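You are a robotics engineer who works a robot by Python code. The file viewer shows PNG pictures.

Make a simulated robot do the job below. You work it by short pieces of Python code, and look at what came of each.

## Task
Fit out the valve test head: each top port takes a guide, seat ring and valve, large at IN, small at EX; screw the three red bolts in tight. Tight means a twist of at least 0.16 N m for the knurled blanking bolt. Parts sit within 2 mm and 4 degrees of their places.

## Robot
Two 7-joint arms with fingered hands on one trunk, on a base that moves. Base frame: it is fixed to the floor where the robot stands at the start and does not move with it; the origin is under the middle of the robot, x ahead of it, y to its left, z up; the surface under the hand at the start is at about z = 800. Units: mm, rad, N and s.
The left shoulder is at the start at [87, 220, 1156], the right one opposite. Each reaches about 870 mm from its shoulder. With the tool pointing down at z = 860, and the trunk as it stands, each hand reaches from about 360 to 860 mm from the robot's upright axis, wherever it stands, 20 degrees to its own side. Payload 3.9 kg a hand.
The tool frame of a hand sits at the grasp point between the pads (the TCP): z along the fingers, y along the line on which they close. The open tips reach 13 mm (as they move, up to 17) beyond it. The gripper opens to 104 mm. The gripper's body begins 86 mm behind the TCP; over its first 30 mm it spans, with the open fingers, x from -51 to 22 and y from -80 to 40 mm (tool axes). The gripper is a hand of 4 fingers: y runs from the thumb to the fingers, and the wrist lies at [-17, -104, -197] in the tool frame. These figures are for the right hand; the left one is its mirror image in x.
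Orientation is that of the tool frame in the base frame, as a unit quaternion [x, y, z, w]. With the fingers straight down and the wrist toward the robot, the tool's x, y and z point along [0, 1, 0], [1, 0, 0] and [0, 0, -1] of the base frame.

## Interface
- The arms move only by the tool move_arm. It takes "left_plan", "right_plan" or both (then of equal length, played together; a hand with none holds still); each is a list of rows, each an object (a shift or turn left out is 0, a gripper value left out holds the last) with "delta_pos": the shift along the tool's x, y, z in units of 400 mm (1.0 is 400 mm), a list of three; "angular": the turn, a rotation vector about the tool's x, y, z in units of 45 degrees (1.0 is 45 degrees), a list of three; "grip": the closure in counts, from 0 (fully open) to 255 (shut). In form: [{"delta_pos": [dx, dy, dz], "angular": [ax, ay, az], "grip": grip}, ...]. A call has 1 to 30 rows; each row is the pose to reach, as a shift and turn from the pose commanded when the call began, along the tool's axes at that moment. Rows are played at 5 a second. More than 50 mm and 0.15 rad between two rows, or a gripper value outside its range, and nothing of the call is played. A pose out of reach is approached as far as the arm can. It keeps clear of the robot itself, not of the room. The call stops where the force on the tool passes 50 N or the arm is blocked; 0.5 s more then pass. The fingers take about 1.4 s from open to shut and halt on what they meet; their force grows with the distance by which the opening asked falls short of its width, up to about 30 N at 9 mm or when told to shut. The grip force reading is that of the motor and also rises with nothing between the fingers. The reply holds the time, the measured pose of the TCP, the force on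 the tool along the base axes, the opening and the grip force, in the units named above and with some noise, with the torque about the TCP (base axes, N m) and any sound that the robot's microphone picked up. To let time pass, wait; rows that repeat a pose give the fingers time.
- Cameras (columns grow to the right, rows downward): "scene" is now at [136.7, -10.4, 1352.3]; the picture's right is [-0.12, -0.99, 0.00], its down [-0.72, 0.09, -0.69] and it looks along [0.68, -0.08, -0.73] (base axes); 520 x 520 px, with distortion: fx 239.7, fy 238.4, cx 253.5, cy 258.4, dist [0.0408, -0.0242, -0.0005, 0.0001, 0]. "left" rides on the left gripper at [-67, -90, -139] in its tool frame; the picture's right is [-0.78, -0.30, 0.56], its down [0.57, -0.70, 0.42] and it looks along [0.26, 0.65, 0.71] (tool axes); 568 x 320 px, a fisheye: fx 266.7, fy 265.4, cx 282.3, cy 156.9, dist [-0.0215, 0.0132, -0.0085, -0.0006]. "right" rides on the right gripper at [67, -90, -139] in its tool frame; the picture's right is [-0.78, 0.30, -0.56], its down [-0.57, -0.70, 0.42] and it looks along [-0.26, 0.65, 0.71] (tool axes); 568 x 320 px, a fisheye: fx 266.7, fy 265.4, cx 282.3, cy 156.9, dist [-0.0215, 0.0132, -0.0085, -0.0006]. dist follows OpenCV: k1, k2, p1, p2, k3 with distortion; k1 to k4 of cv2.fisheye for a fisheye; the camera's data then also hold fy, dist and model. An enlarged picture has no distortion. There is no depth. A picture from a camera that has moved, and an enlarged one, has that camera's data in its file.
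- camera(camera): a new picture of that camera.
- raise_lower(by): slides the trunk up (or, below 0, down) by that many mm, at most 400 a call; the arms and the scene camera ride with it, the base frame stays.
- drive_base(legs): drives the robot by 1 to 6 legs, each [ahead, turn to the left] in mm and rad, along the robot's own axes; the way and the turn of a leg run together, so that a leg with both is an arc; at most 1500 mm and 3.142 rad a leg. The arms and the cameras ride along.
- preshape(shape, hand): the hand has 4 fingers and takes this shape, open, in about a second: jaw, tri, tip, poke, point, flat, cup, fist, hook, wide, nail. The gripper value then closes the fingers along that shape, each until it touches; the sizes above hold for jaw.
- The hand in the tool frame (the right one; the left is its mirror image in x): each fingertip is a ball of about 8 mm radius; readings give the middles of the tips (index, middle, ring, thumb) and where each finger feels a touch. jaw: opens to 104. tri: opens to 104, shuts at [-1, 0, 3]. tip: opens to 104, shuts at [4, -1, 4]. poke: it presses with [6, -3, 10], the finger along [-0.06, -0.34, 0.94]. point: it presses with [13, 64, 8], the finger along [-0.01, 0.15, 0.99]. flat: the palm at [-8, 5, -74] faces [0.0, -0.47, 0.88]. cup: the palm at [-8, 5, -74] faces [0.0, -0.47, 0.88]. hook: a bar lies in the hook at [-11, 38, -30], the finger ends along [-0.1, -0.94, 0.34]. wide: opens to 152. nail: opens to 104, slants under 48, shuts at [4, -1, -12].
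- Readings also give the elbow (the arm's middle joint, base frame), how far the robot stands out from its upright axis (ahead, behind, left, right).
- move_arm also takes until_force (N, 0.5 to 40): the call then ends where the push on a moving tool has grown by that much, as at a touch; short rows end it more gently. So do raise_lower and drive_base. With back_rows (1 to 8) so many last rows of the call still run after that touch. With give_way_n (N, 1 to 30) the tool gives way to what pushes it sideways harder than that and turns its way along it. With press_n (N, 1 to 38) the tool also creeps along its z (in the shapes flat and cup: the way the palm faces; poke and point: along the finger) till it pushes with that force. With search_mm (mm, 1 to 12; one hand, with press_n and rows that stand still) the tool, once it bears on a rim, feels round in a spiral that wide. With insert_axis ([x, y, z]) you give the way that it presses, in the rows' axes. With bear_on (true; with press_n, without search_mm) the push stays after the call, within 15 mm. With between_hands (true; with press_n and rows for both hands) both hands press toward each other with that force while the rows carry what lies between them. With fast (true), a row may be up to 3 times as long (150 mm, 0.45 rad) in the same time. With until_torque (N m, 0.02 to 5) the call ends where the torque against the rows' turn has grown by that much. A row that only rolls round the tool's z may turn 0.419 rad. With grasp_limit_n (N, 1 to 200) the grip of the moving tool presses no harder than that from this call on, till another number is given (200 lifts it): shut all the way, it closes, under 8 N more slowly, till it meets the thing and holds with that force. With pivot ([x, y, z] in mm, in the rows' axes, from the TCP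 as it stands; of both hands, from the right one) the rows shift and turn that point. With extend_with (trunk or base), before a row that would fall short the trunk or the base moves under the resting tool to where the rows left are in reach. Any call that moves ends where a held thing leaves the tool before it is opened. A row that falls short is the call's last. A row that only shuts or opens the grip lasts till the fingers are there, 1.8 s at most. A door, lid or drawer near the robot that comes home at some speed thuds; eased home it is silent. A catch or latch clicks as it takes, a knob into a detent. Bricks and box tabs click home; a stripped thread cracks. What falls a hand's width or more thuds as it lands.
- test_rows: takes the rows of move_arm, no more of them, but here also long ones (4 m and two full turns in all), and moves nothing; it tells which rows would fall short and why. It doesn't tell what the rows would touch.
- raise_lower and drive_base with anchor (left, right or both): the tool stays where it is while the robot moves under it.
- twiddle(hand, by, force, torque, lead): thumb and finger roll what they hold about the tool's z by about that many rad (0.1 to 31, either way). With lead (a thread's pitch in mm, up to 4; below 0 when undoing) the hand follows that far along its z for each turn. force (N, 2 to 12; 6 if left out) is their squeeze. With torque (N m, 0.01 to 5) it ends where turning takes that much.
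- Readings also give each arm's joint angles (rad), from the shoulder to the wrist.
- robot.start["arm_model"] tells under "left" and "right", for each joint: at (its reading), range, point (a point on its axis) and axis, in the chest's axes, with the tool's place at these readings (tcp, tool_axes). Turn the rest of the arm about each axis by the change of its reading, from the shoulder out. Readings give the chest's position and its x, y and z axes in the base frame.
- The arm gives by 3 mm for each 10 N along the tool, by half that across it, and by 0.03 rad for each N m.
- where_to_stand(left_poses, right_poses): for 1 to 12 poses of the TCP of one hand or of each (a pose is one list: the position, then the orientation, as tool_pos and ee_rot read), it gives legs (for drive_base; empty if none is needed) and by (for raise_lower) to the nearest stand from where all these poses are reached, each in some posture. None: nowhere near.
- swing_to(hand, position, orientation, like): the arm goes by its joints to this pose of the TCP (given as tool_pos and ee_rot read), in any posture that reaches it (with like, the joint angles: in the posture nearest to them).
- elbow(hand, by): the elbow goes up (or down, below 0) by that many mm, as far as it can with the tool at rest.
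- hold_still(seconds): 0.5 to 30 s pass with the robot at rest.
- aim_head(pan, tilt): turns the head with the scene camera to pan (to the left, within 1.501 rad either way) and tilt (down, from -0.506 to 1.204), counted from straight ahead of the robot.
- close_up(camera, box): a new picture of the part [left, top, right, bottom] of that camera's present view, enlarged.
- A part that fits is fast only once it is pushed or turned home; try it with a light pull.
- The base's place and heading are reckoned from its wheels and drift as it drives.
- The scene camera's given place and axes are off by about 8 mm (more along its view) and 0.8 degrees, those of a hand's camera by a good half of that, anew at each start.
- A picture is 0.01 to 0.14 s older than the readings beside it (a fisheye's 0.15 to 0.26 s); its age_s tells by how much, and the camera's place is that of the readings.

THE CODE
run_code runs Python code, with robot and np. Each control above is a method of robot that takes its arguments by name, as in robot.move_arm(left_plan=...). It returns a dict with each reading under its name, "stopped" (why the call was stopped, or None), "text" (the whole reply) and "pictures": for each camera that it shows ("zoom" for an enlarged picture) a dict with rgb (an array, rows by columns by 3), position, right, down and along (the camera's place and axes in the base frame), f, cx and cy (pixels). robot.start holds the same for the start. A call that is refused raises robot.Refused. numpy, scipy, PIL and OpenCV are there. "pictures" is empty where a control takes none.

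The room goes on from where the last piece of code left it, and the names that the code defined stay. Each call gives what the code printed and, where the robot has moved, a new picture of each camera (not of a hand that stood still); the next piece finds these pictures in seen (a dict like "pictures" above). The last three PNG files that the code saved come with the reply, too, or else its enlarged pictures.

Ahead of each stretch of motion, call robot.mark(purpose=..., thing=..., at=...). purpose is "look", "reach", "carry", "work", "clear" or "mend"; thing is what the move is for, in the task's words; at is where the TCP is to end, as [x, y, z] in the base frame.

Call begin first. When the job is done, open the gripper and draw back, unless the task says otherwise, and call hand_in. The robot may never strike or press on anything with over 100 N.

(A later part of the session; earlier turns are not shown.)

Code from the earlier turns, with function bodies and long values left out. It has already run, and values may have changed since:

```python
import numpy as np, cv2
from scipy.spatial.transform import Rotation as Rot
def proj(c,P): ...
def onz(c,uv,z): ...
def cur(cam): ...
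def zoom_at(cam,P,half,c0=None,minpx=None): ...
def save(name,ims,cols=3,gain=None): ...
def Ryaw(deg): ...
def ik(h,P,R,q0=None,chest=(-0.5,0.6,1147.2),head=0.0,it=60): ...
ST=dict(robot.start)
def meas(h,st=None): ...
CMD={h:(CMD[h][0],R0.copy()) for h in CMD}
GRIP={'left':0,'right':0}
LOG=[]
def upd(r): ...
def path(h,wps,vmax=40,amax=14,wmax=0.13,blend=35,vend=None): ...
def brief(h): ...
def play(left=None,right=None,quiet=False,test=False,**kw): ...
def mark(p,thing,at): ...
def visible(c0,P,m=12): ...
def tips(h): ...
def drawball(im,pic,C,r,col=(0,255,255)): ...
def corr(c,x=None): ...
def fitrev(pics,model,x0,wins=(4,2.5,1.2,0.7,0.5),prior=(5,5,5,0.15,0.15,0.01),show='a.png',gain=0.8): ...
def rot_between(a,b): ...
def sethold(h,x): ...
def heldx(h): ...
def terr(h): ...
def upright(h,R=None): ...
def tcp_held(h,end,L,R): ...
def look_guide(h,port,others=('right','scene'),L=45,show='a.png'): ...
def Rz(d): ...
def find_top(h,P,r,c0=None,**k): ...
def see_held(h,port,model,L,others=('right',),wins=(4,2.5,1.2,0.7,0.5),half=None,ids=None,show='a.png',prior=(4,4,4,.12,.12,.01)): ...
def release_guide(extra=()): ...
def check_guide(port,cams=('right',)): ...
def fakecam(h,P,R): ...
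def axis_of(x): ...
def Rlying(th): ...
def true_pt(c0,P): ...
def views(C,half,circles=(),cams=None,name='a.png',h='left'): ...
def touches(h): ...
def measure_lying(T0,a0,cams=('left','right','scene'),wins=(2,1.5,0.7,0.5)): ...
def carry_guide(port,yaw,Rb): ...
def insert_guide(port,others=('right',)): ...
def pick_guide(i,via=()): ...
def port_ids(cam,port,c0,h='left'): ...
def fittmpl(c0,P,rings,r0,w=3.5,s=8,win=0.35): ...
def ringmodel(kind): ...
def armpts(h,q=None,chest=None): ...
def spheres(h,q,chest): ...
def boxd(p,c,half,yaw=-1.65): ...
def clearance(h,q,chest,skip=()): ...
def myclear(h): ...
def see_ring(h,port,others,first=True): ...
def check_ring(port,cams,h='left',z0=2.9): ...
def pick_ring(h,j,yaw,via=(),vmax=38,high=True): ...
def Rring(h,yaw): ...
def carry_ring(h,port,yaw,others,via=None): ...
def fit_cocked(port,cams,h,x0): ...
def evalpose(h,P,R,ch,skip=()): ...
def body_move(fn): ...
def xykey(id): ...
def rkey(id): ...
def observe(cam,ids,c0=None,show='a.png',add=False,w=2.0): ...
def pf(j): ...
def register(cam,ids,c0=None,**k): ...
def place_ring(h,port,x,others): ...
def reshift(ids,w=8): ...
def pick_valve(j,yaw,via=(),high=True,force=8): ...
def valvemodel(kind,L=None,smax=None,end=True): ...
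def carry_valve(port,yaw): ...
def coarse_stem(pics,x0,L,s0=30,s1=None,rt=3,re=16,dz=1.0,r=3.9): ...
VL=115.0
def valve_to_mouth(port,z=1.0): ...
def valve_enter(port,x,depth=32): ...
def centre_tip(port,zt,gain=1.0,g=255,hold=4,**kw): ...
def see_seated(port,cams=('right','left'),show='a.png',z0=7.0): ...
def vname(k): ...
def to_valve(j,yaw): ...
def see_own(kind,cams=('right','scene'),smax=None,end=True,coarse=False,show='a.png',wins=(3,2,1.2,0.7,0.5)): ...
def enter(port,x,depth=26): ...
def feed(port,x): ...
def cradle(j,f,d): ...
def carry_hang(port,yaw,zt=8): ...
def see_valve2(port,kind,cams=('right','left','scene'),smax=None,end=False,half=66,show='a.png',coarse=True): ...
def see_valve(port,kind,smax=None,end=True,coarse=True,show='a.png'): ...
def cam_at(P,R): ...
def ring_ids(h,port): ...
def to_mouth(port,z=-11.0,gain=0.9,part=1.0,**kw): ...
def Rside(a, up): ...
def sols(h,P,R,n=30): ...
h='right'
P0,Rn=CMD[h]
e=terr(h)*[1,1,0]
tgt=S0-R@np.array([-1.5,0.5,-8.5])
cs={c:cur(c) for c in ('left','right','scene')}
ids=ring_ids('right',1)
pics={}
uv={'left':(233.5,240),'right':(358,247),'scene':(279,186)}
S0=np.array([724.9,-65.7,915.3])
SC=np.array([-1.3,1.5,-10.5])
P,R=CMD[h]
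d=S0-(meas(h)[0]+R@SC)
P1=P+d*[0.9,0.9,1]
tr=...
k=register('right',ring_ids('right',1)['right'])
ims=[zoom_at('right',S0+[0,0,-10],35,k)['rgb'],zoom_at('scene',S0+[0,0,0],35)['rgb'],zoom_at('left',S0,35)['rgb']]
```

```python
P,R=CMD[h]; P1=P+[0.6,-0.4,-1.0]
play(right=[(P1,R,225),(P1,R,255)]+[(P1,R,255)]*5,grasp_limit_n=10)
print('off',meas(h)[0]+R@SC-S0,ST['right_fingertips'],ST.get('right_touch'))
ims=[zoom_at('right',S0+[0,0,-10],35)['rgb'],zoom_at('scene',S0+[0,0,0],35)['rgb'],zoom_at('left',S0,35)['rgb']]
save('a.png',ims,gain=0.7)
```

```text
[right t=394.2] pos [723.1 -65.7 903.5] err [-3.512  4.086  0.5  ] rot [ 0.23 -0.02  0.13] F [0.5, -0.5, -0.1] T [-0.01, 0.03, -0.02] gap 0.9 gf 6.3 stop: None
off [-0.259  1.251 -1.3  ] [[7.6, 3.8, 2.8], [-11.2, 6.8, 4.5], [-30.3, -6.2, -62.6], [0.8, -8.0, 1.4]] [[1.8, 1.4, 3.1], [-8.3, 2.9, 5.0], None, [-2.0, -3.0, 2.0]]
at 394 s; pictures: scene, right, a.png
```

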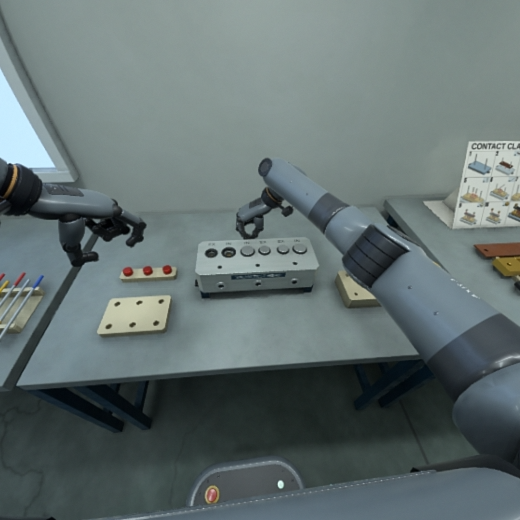

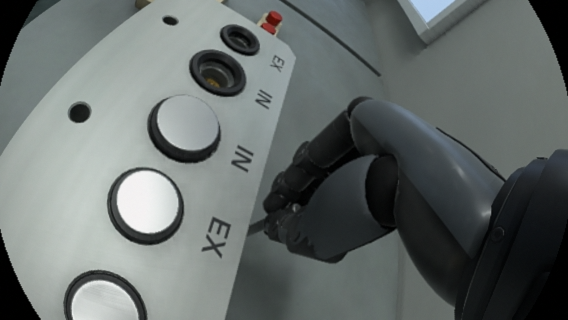

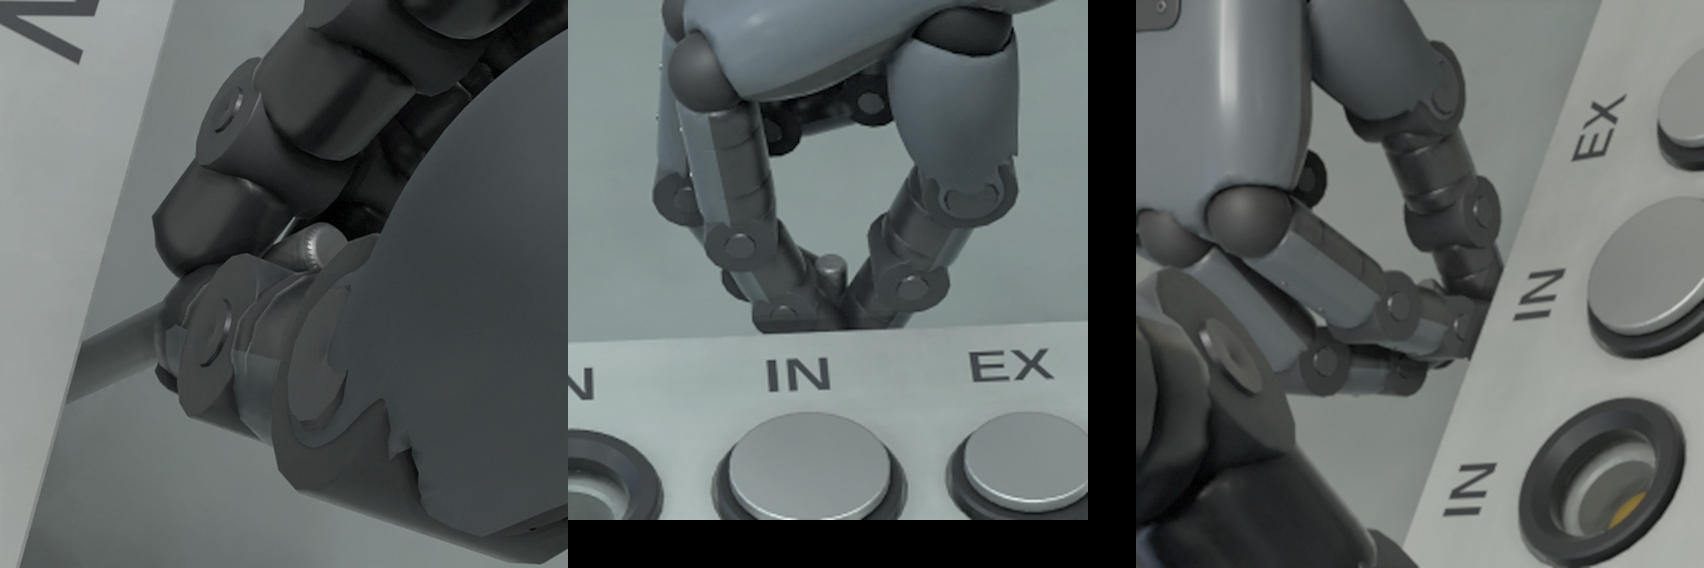

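```python
P,R=CMD[h]; before=zoom_at('right',meas(h)[0]+R@np.array([-3,0,15.]),45)['rgb']
mark('mend','large valve',[610,25,1115])
tr=[(P+[0.1*z,0,z],R,255) for z in (2,6,11,14,14,14)]
play(right=tr); print(ST['right_fingertips'],ST.get('right_touch'),ST.get('right_mean force'))
after=zoom_at('right',meas(h)[0]+R@np.array([-3,0,15.]),45)['rgb']
save('a.png',[before,after,zoom_at('scene',S0+[0,0,10],35)['rgb']],gain=0.7)
```

```text
[right t=395.8] pos [724.8 -66.4 918.4] err [-3.212  3.386  1.4  ] rot [ 0.23 -0.02  0.13] F [-0.6, 0.0, -0.8] T [-0.03, 0.01, 0.01] gap 0.0 gf 10.7 stop: None
[[6.7, 2.2, 3.4], [-10.9, 5.0, 4.0], [-30.1, -4.5, -64.8], [0.7, -7.0, 2.2]] [[1.3, 2.3, 3.3], [-6.0, 4.2, 4.1], None, [-1.0, -1.5, 2.0]] [0.0, 0.32, -1.04]
at 396 s; pictures: scene, right, a.png
```

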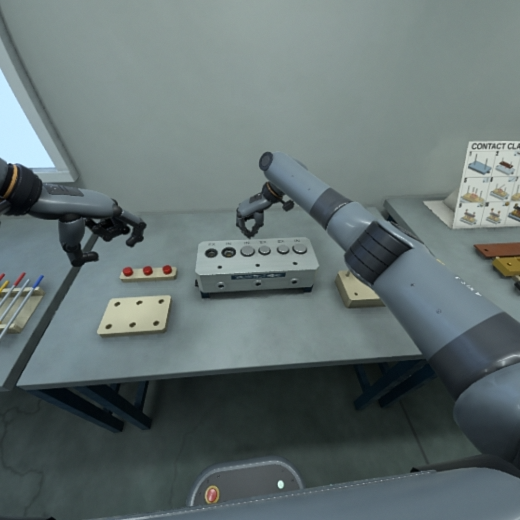

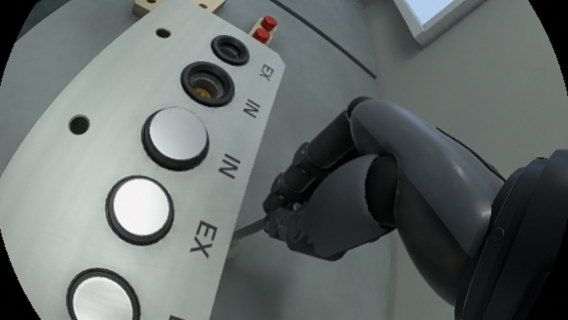

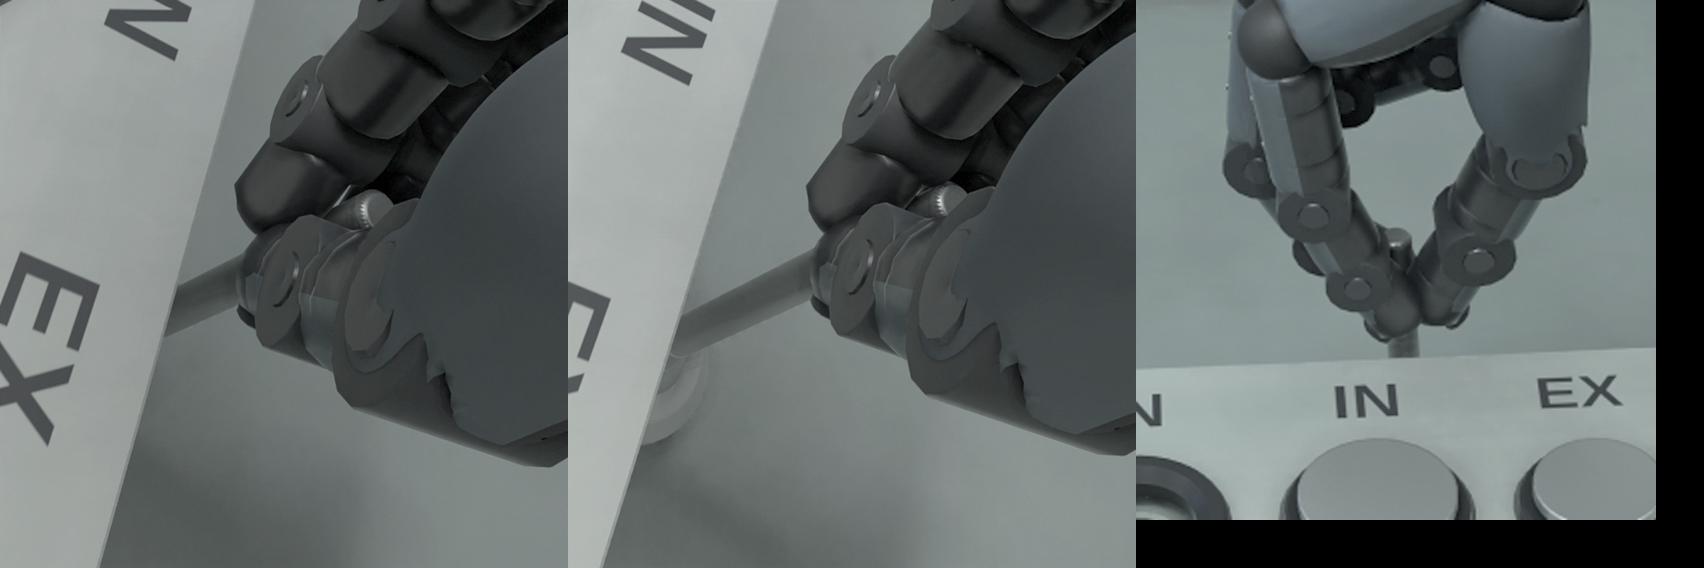

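```python
P,R=CMD[h]; before=after
play(right=[(P+[0.1*z,0,z],R,255) for z in (1,2,3,4,4,4)],grasp_limit_n=6); print(ST['right_fingertips'],ST.get('right_touch'),ST.get('right_mean force'))
after=zoom_at('right',meas(h)[0]+R@np.array([-3,0,15.]),45)['rgb']
save('a.png',[before,after,zoom_at('scene',S0+[0,0,10],35)['rgb']],gain=0.7)
```

```text
[right t=397.1] pos [724.8 -66.3 922.7] err [-3.612  3.486  1.7  ] rot [ 0.23 -0.02  0.13] F [0.2, 0.2, -0.8] T [-0.01, 0.03, 0.02] gap 0.0 gf 6.0 stop: None
[[6.7, 2.2, 3.4], [-10.5, 6.2, 4.6], [-30.1, -4.5, -64.8], [0.7, -7.0, 2.2]] [[2.9, 2.4, 4.1], [-6.0, 4.2, 4.2], None, [-1.0, -1.4, 2.9]] [0.15, -0.02, -1.07]
at 397 s; pictures: scene, right, a.png
```

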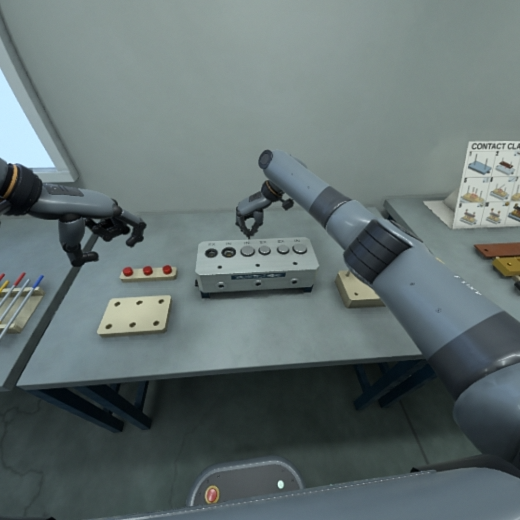

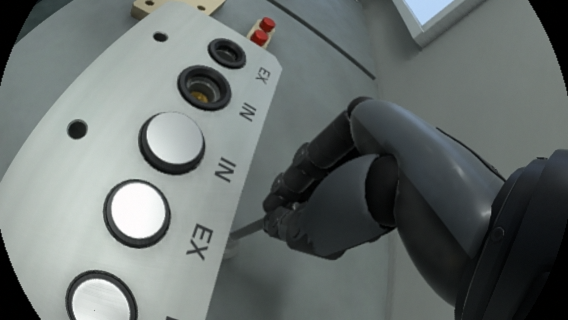

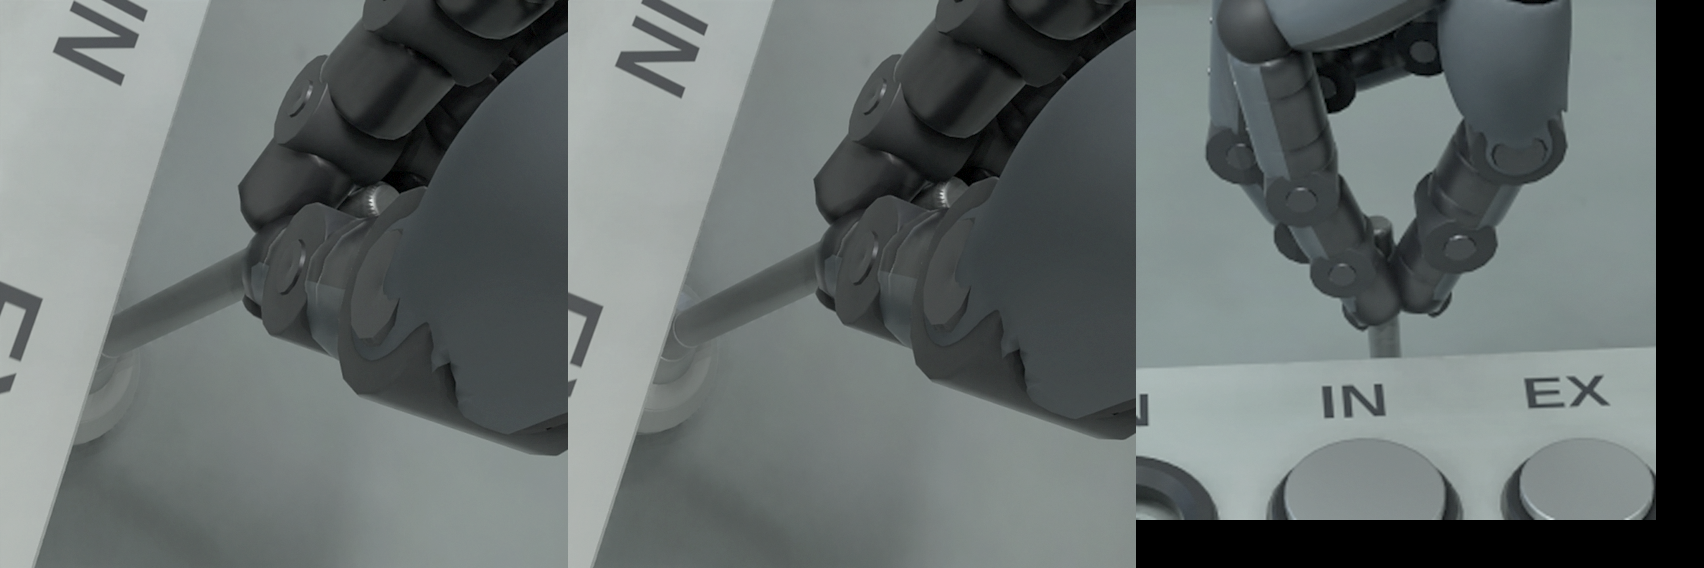

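```python
box=[255,180,325,250]
def zz(): return dict(robot.close_up(camera='right',box=box)['pictures']['zoom'],cam='right')
za=zz(); upd(robot.hold_still(seconds=1.5)); zb=zz()
print(ST['right_fingertips'],ST.get('right_touch'),ST.get('right_mean force'),ST['right_finger_force'])
save('a.png',[za['rgb'],zb['rgb']],gain=0.6)
```

```text
[[6.9, 1.8, 3.0], [-10.5, 6.2, 4.6], [-30.1, -4.5, -64.8], [1.1, -8.3, 1.5]] [[2.0, 2.6, 3.1], [-5.7, 3.8, 4.4], None, [0.1, -2.8, 2.8]] [0.13, 0.09, -0.85] 6.4
at 399 s; pictures: scene, a.png
```

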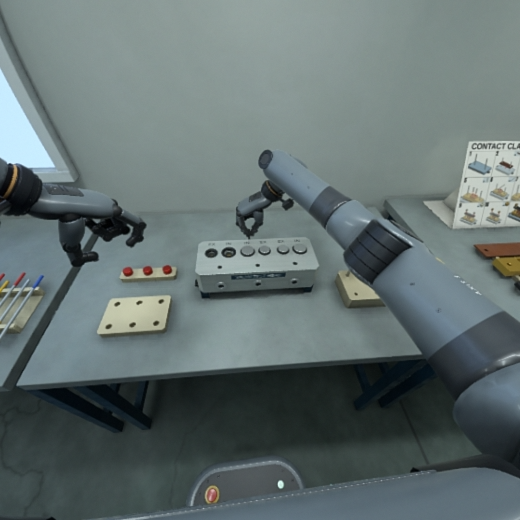

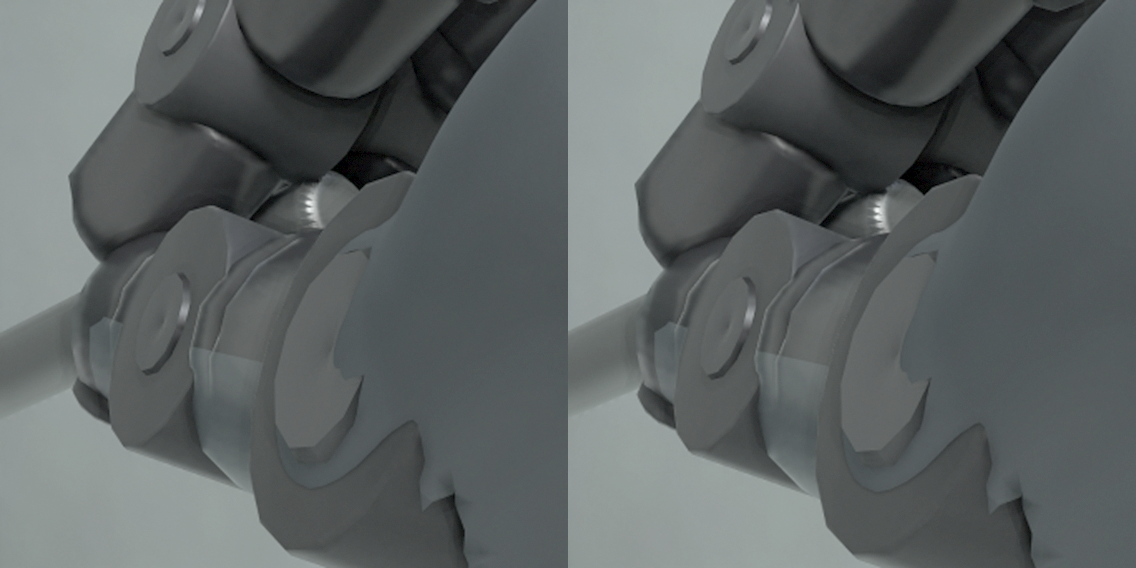

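```python
mark('mend','large valve',[608,72,1050])
upd(robot.preshape(shape='tri',hand='left')); GRIP['left']=0; brief('left')
RH=Ryaw(70); PH=np.array([615,25,1112.]); RL=Rside(-80,True)
P,R=CMD['right']
trR=path('right',[(np.r_[P[:2]+[5,0],1075],R),(PH-terr('right'),RH)],vmax=26,amax=7,blend=30)
Gp=np.array([615,25,1050.]); eL=terr('left'); print(eL, CMD['left'][0])
trL=path('left',[(Gp-RL[:,2]*115+[0,0,8]-eL,RL,140),(Gp-RL[:,2]*52-eL,RL,150)],vmax=24,amax=9,wmax=0.13,blend=25)
print(len(trR),len(trL))
print(play(left=trL,right=trR,test=True))
print(max(Rot.from_matrix(trL[i+1][1]@trL[i][1].T).magnitude() for i in range(len(trL)-1)))
q=np.array(ST['left_joint angles']); ch=np.array(ST['chest position'])
for t in trL[::2]+[trL[-1]]:
    q,e=ik('left',t[0],t[1],q,chest=ch); print(q.round(2),round(e,1),clearance('left',q,ch))
```

```text
[left t=399.5] pos [ 467.6  199.  1106.9] err [-1.181  0.544  1.4  ] rot [-0.33  0.24  0.21] F [0.0, -0.1, -0.8] T [-0.01, 0.05, 0.0] gap 99.2 gf 0.0 stop: None
[-1.181  0.544  1.4  ] [ 468.781  198.456 1105.5  ]
16 20
every row is in reach
left fingertips at the last pose, as now bent (base frame): [[661.0, 82.0, 1063.0], [659.0, 81.0, 1040.0], [589.0, 127.0, 1021.0], [548.0, 63.0, 1052.0]]
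right fingertips at the last pose, as now bent (base frame): [[609.0, 29.0, 1109.0], [627.0, 26.0, 1107.0], [641.0, 10.0, 1177.0], [611.0, 17.0, 1110.0]]
0.12568656837133999
[ 0.42  0.96  0.08  2.35  1.45 -1.66  0.11] 0.1 (225, 'hand', 'head')
[ 0.38  0.89  0.11  2.29  1.46 -1.59  0.18] 0.0 (221, 'hand', 'head')
[ 0.33  0.8   0.14  2.23  1.46 -1.5   0.26] 0.0 (210, 'hand', 'head')
[ 0.27  0.71  0.16  2.19  1.45 -1.4   0.35] 0.0 (198, 'hand', 'head')
[ 0.22  0.61  0.16  2.15  1.43 -1.29  0.44] 0.0 (183, 'hand', 'head')
[ 0.17  0.5   0.16  2.12  1.4  -1.18  0.54] 0.0 (167, 'hand', 'head')
[ 0.13  0.39  0.14  2.1   1.35 -1.05  0.64] 0.0 (148, 'hand', 'head')
[ 0.08  0.26  0.11  2.08  1.28 -0.92  0.76] 0.0 (127, 'hand', 'head')
[ 0.09  0.19  0.02  2.06  1.16 -0.83  0.82] 0.0 (100, 'hand', 'head')
[ 0.1   0.15 -0.04  2.05  1.09 -0.8   0.84] 0.0 (86, 'hand', 'head')
[ 0.1   0.14 -0.05  2.04  1.08 -0.79  0.84] 0.0 (85, 'hand', 'head')
at 400 s; pictures: scene, left
```

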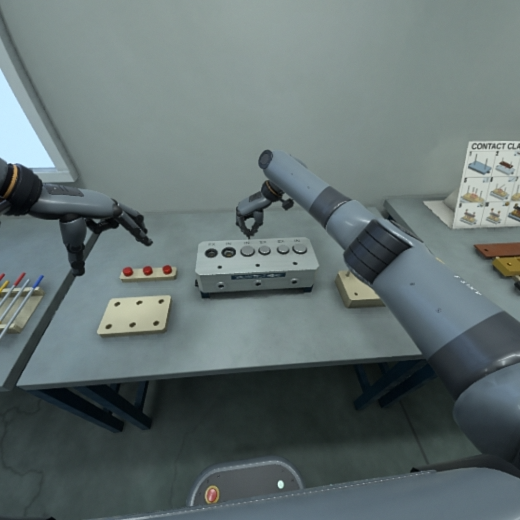

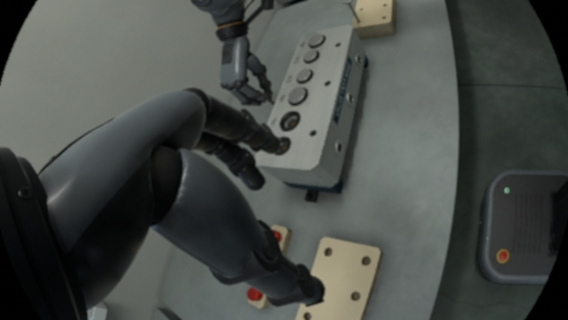

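```python
play(left=trL+[trL[-1]]*3,right=trR)
print(ST['right_fingertips'],ST.get('right_touch'),ST['left_fingertips'],ST['left_joint angles'],ST['left_elbow'],myclear('left'))
cs={c:cur(c) for c in ('left','right','scene')}
pics={c:zoom_at(c,Gp+[0,0,10],70,cs[c]) for c in cs}
save('a.png',[p['rgb'] for p in pics.values()],gain=0.8)
```

```text
[left t=404.3] pos [ 606.6   75.5 1051.8] err [-0.552 -0.166  3.2  ] rot [-0.13  0.22  0.21] F [-0.1, -0.5, -0.3] T [0.02, -0.01, -0.02] gap 42.6 gf 0.0 stop: None
[right t=404.3] pos [ 616.    24.9 1112.1] err [-2.612  3.286  1.8  ] rot [ 0.09 -0.13  0.3 ] F [-0.4, -1.0, -0.8] T [-0.03, 0.0, 0.02] gap 0.0 gf 5.2 stop: None
[[6.9, 1.8, 3.0], [-10.5, 6.2, 4.6], [-30.1, -4.5, -64.8], [1.1, -8.3, 1.5]] [[1.3, 1.1, 3.5], [-6.6, 4.4, 4.0], None, [0.2, -1.1, 2.9]] [[-9.4, 28.1, 4.0], [10.9, 29.2, 4.0], [30.2, -6.6, -54.0], [0.0, -30.1, 2.7]] [0.099, 0.227, -0.091, 2.054, 1.089, -0.723, 0.902] [135.0, 284.4, 921.5] (88, 'hand', 'head')
at 404 s; pictures: scene, right, left, a.png
```

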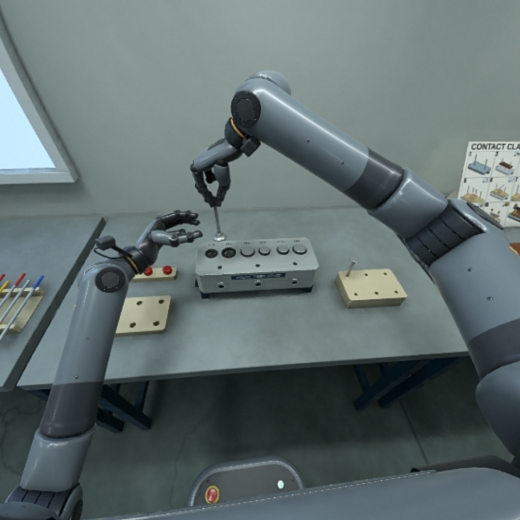

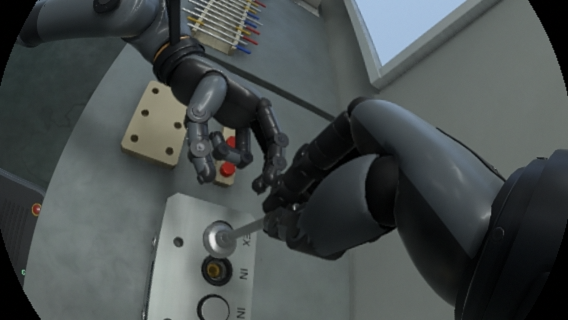

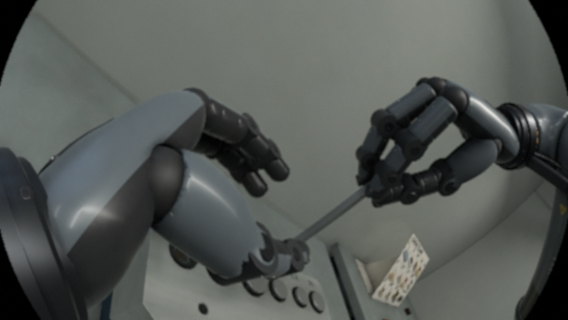

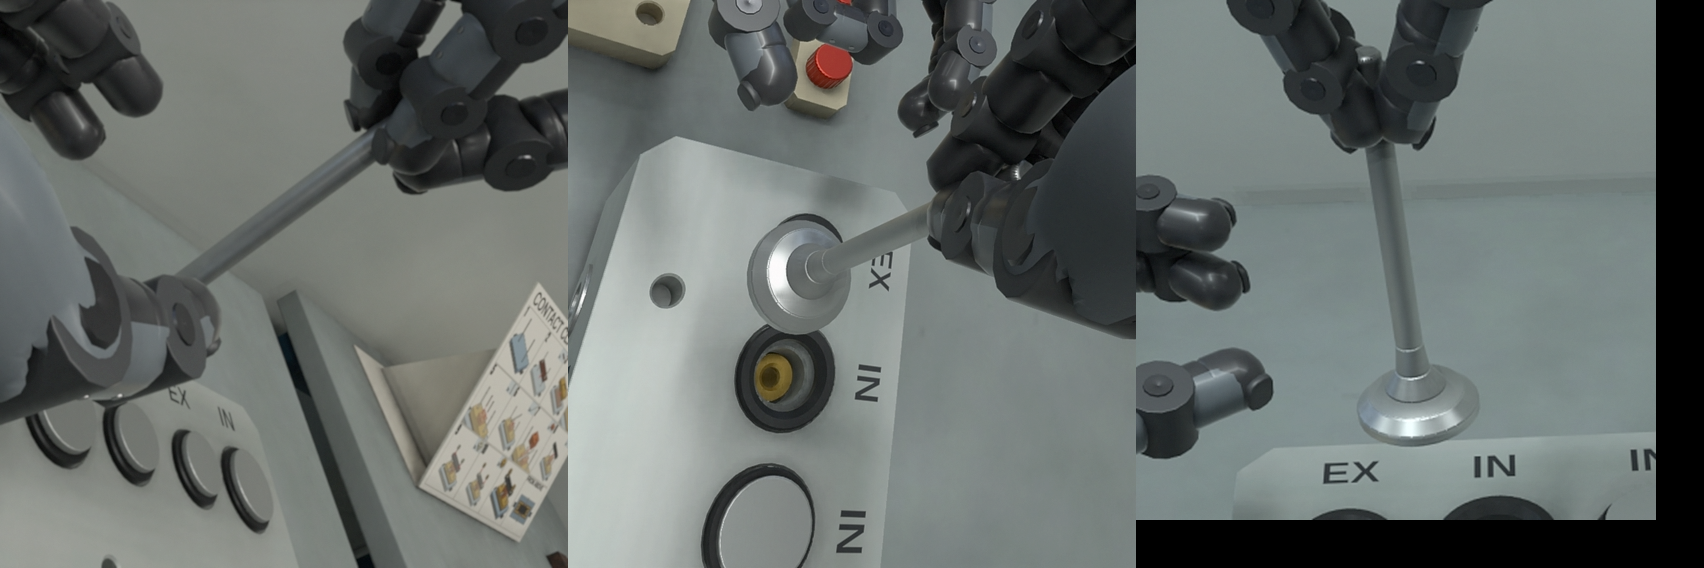

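```python
def invmodel(s0=30,s1=86):
    return [dict(t='circ',s=VL-2.9,r=18,arc='far',pol=0,thr=0.1,cap=0.5,span=88,n=16),dict(t='circ',s=VL-0.4,r=18,arc='near',pol=0,thr=0.1,cap=0.5,span=80,n=20),
       dict(t='side',s=(s0,s1),r=3.9,n=24,pol=0,thr=0.05,cap=0.3)]
Pr,Rr=meas('right')
x0=np.r_[Pr+Rr@np.array([-2,2.5,-12]),0,0,0]
ids={'right':[('hole',0),('seat',1)],'scene':[('hole',0),('hole',1),('hole',2),('seat',0),('seat',1)]}
pics=[]
for c in ('right','left','scene'):
    k=register(c,ids[c]) if c in ids else cur(c)
    pics.append(zoom_at(c,Gp+[0,0,10],72,k))
x1=coarse_stem(pics,x0,VL,s0=30,s1=80,rt=4,re=16); print(x1)
best=None
for dz in (-2,0,2):
    x,sd,stats,ims=fitrev(pics,invmodel(),x1+[0,0,dz,0,0,0],wins=(2.2,1.3,0.8,0.5),prior=(3,3,3,.05,.05,.01),show=None); sc=sum(int(q.split('/')[0]) for q in stats); print(x,stats)
    if best is None or sc>best[0]: best=(sc,x,ims)
_,xi,ims=best
for p,im in zip(pics,ims):
    for t in tips('left')[[0,1,3]]:
        c=corr(p); uv=proj(c,t)[0]; rr=8*c['f']/((t-c['position'])@c['along']); cv2.circle(im,(int(uv[0]),int(uv[1])),int(rr),(255,255,0),1,cv2.LINE_AA)
save('a.png',ims)
G1=xi[:3]+axis_of(xi)*(VL-42); print('grip point',G1,'in left tool',meas('left')[1].T@(G1-meas('left')[0]),meas('left')[1].T@axis_of(xi))
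```

```text
 reg right [-0.04 -0.04  0.05] [-0.1  0.1  0. ] {'h0': 0.1, 's1': 0.3}
 reg scene [0.   0.   0.01] [ 0.   0.1 -0.1] {'h0': 0.6, 'h1': 0.5, 'h2': 0.4, 's0': 0.8, 's1': 1.1}
[ 621.698   26.56  1124.109   -0.078   -0.035    0.   ]
[ 622.465   26.969 1122.209   -0.098   -0.036    0.   ] ['63/84', '23/84', '19/84']
[ 622.464   26.981 1122.179   -0.098   -0.036    0.   ] ['62/84', '26/84', '16/84']
[ 622.72    25.894 1124.85    -0.087   -0.023    0.   ] ['16/84', '54/84', '53/84']
grip point [ 616.406   24.234 1052.142] in left tool [-0.259  0.56  52.192] [ 0.996 -0.085  0.005]
at 404 s; pictures: a.png
```

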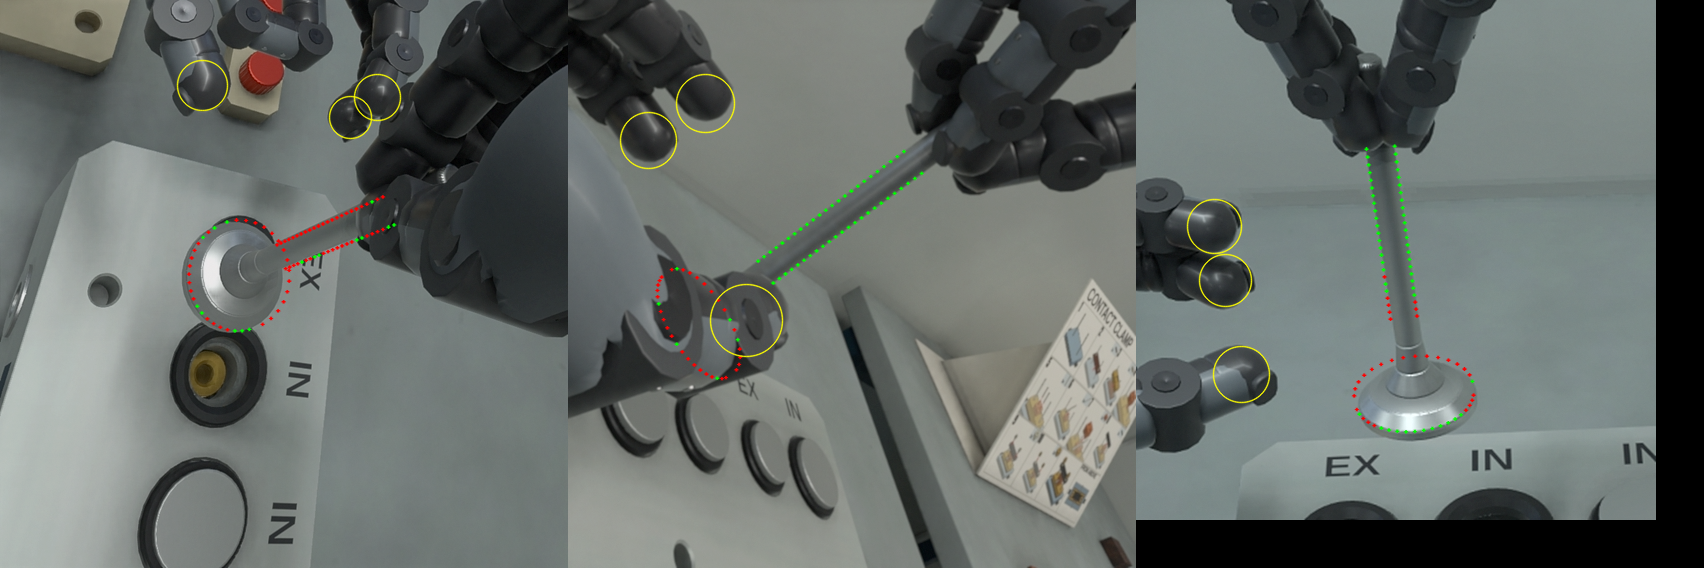

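```python
G1=np.array([615.8,24.3,1050.0]); ax=np.array([-0.093,-0.03,-1]); ax/=np.linalg.norm(ax)
P,R=CMD['left']; R1=rot_between(R[:,0],ax)@R; LC=np.array([0,-0.3,3.0])
tgt=G1-R1@LC; e=terr('left')*[1,1,0.8]; mark('mend','large valve',tgt)
tr=path('left',[(tgt-e,R1,192)],vmax=12,amax=5); print(len(tr))
play(left=tr+[tr[-1]]*3)
def side_check(x0,name='a.png',half=40,s=(46,80)):
    pics=[]
    for c in ('right','left','scene'):
        k=register(c,ids[c],verbose=False) if c in ids else cur(c)
        pics.append(zoom_at(c,G1+[0,0,0],half,k))
    ims=[]
    for p in pics:
        im=(255*(p['rgb']/255.)**0.7).astype('u1').copy(); c=corr(p)
        for t in tips('left')[[0,1,3]]: drawball(im,p,t,8)
        for uv in proj(c,[G1+ax*u for u in np.arange(-50,30,4)]): cv2.circle(im,(int(uv[0]),int(uv[1])),2,(255,0,0),-1)
        ims.append(im)
    save(name,ims); return pics
pics=side_check(None)
print('in left tool',meas('left')[1].T@(G1-meas('left')[0]),ST['left_fingertips'],ST['right_fingertips'])
```

```text
7
[left t=406.8] pos [ 614.7   27.8 1050.2] err [-1.423  0.329  2.829] rot [-0.49  0.13  0.01] F [0.6, 0.0, -0.9] T [0.03, 0.0, 0.01] gap 23.8 gf 0.0 stop: None
in left tool [0.229 0.497 3.633] [[-9.4, 19.9, 4.1], [10.2, 21.0, 3.6], [30.2, -6.6, -54.0], [0.0, -20.7, 2.0]] [[6.9, 1.8, 3.0], [-10.5, 6.2, 4.6], [-30.1, -4.5, -64.8], [1.1, -8.3, 1.5]]
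at 407 s; pictures: scene, left, a.png
```

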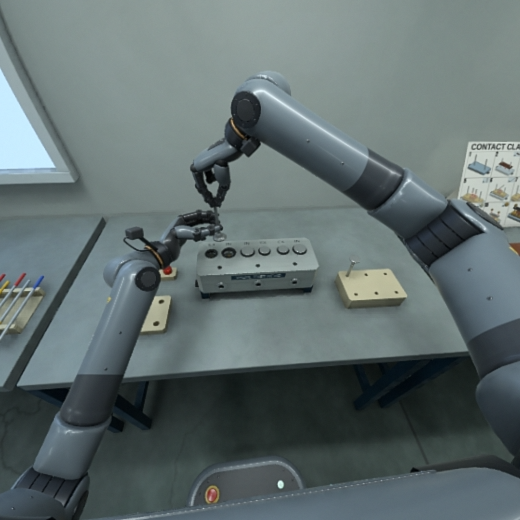

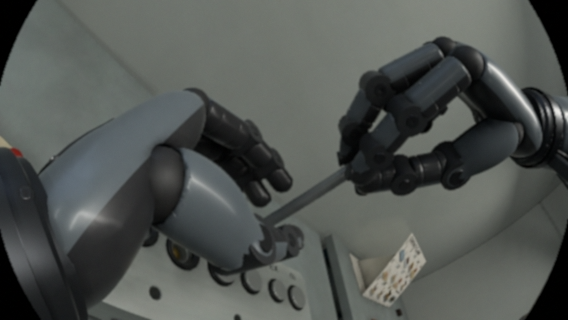

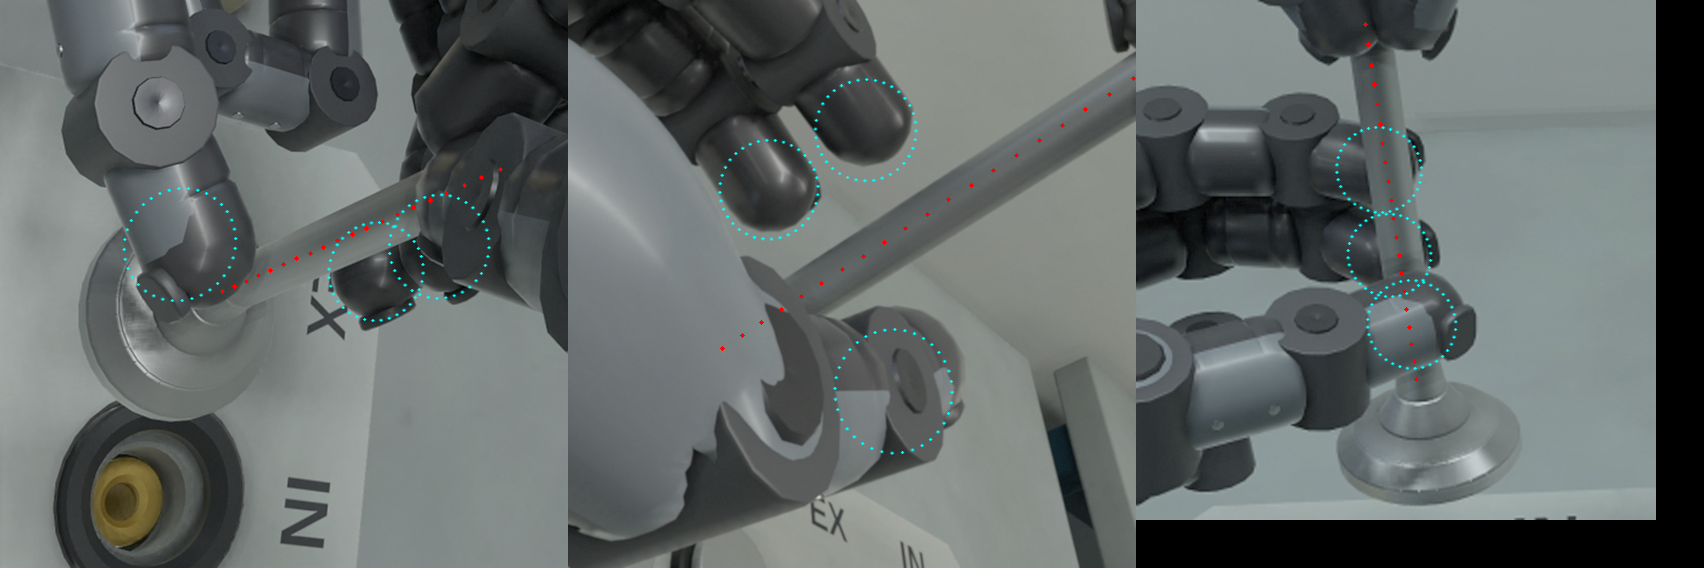

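```python
P,R=CMD['left']; o=R@np.array([0,0,0.3])
play(left=[(P+o,R,222),(P+o,R,255)]+[(P+o,R,255)]*7,grasp_limit_n=12)
print(ST['left_fingertips'],ST.get('left_touch')); brief('right'); print(ST['right_fingertips'],ST.get('right_touch'))
pics=side_check(None)
```

```text
[left t=409.6] pos [ 614.3   26.7 1049.7] err [-1.875 -0.476  2.325] rot [-0.49  0.13  0.01] F [-0.6, -0.2, 0.3] T [0.01, -0.02, 0.02] gap 4.0 gf 12.4 stop: None
[[-8.0, 9.2, 3.8], [10.4, 10.1, 5.0], [29.6, -5.0, -65.3], [0.1, -10.4, 3.6]] [[-7.2, 3.3, 2.4], [10.9, 3.6, 3.4], None, [0.2, -3.8, 3.1]]
[right t=409.6] pos [ 616.1   24.9 1112. ] err [-2.512  3.286  1.7  ] rot [ 0.09 -0.13  0.3 ] F [-0.1, 0.8, -1.3] T [0.02, -0.03, 0.0] gap 0.0 gf 6.0 stop: None
[[6.9, 1.8, 3.0], [-10.5, 6.2, 4.6], [-30.1, -4.5, -64.8], [1.1, -8.3, 1.5]] [[1.4, 0.8, 3.1], [-5.8, 4.5, 3.5], None, [0.0, -1.1, 3.6]]
at 410 s; pictures: scene, left, a.png
```

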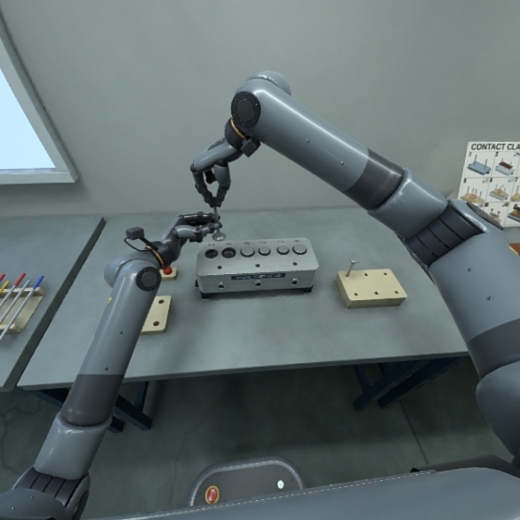

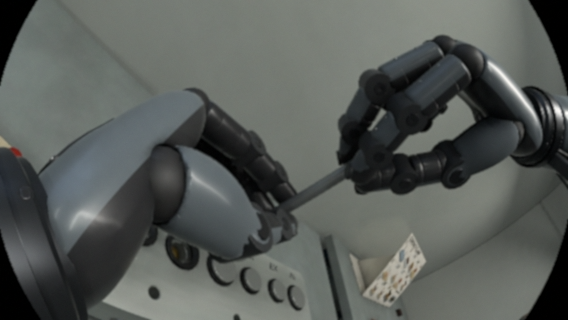

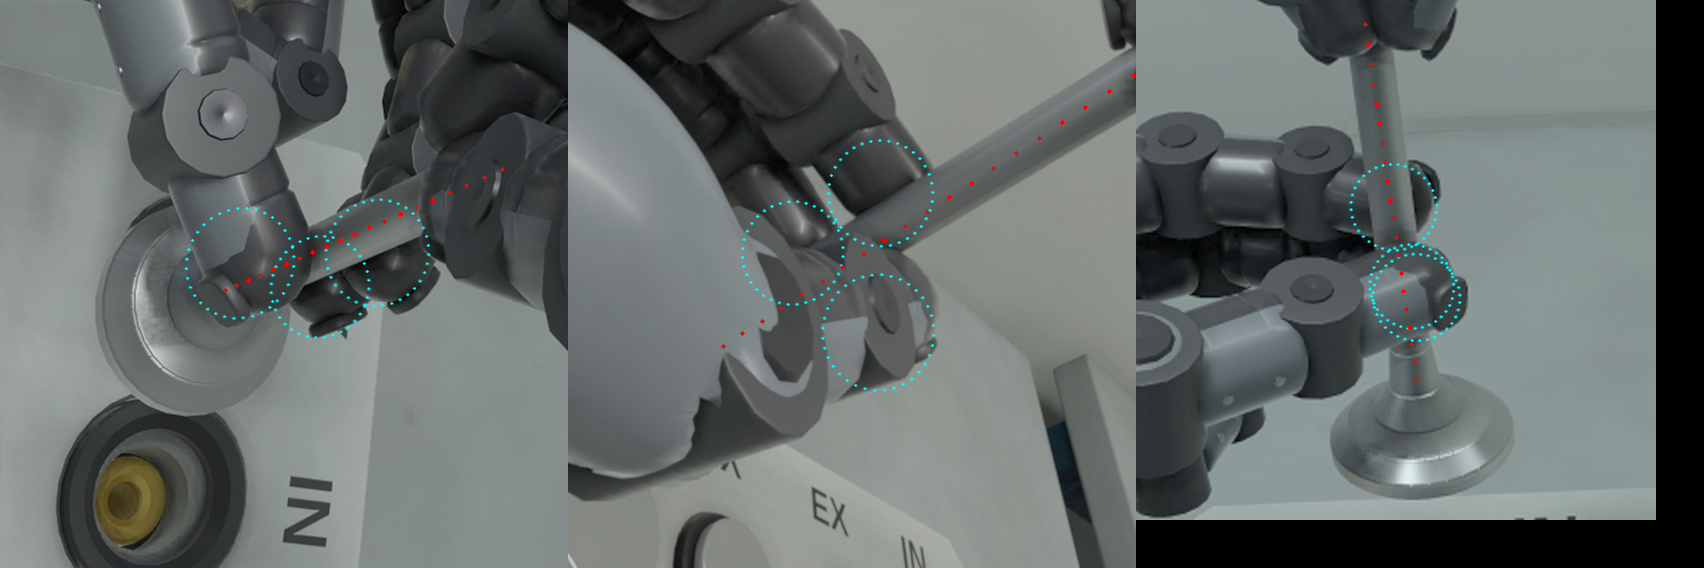

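```python
def zl(): return dict(robot.close_up(camera='left',box=[255,160,345,250])['pictures']['zoom'],cam='left')
def zs(): return dict(robot.close_up(camera='scene',box=[195,205,240,250])['pictures']['zoom'],cam='scene')
za=zl(); sa=zs(); upd(robot.hold_still(seconds=1.2)); zb=zl(); sb=zs()
print(ST['left_fingertips'],ST.get('left_touch'),ST['left_finger_force'],ST['left_finger_gap'])
save('a.png',[za['rgb'],zb['rgb'],sa['rgb'],sb['rgb']],2,gain=0.6)
```

```text
[[-8.0, 9.2, 3.8], [10.4, 10.1, 5.0], [29.6, -5.0, -65.3], [0.1, -10.4, 3.6]] [[-6.7, 3.7, 3.3], [10.9, 3.4, 2.6], None, [-0.5, -4.2, 3.3]] 11.6 4.0
at 411 s; pictures: scene, a.png
```

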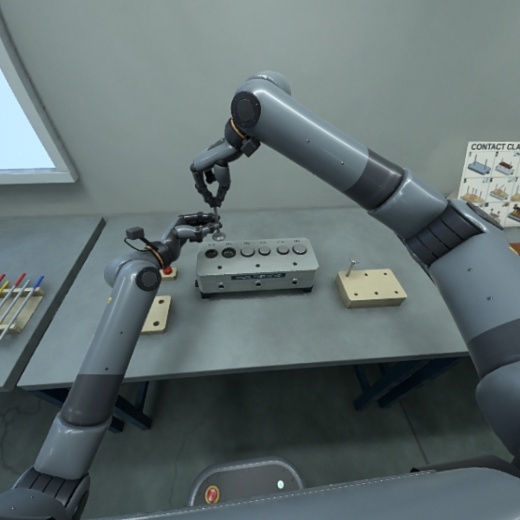

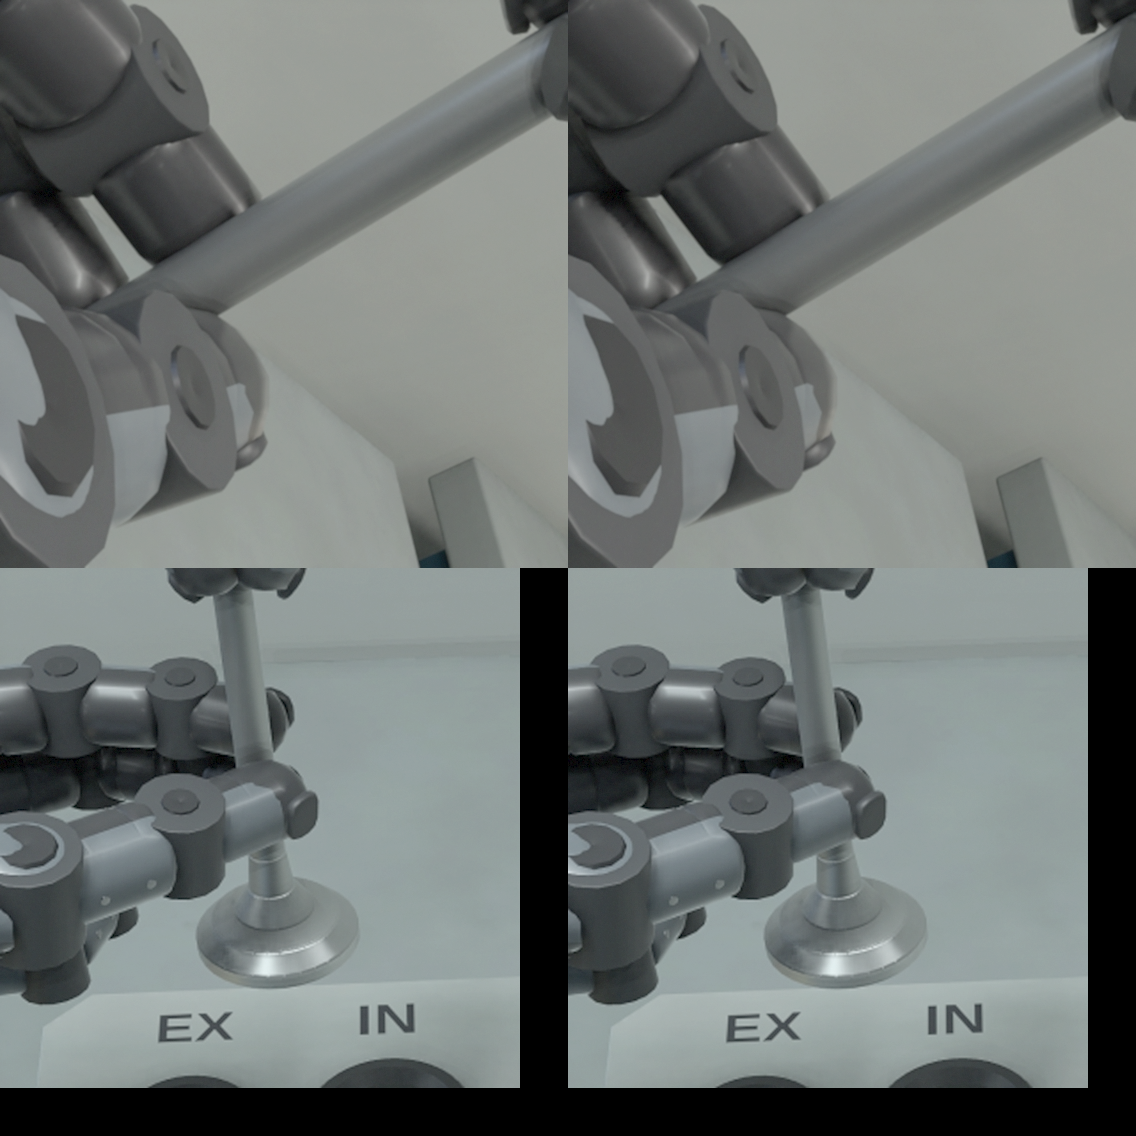

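```python
Pr,Rr=meas('right'); C=Pr+Rr@np.array([-2,2,0.])
ims=[]
for c in ('left','scene','right'):
    p=zoom_at(c,C,26,minpx=14); im=(255*(p['rgb']/255.)**0.5).astype('u1').copy()
    ims.append(im)
save('a.png',ims)
for r in LOG[-4:]: print(r['right_fingertips'],r.get('right_touch'))
```

```text
[[6.9, 1.8, 3.0], [-10.5, 6.2, 4.6], [-30.1, -4.5, -64.8], [1.1, -8.3, 1.5]] [[1.3, 1.1, 3.5], [-6.6, 4.4, 4.0], None, [0.2, -1.1, 2.9]]
[[6.9, 1.8, 3.0], [-10.5, 6.2, 4.6], [-30.1, -4.5, -64.8], [1.1, -8.3, 1.5]] [[2.3, 2.2, 3.0], [-5.4, 3.2, 4.0], None, [-0.1, -1.3, 3.0]]
[[6.9, 1.8, 3.0], [-10.5, 6.2, 4.6], [-30.1, -4.5, -64.8], [1.1, -8.3, 1.5]] [[1.4, 0.8, 3.1], [-5.8, 4.5, 3.5], None, [0.0, -1.1, 3.6]]
[[6.9, 1.8, 3.0], [-10.5, 6.2, 4.6], [-30.1, -4.5, -64.8], [1.1, -8.3, 1.5]] [[1.7, 1.7, 2.8], [-5.5, 3.5, 4.0], None, [0.8, -0.4, 3.2]]
at 411 s; pictures: a.png
```

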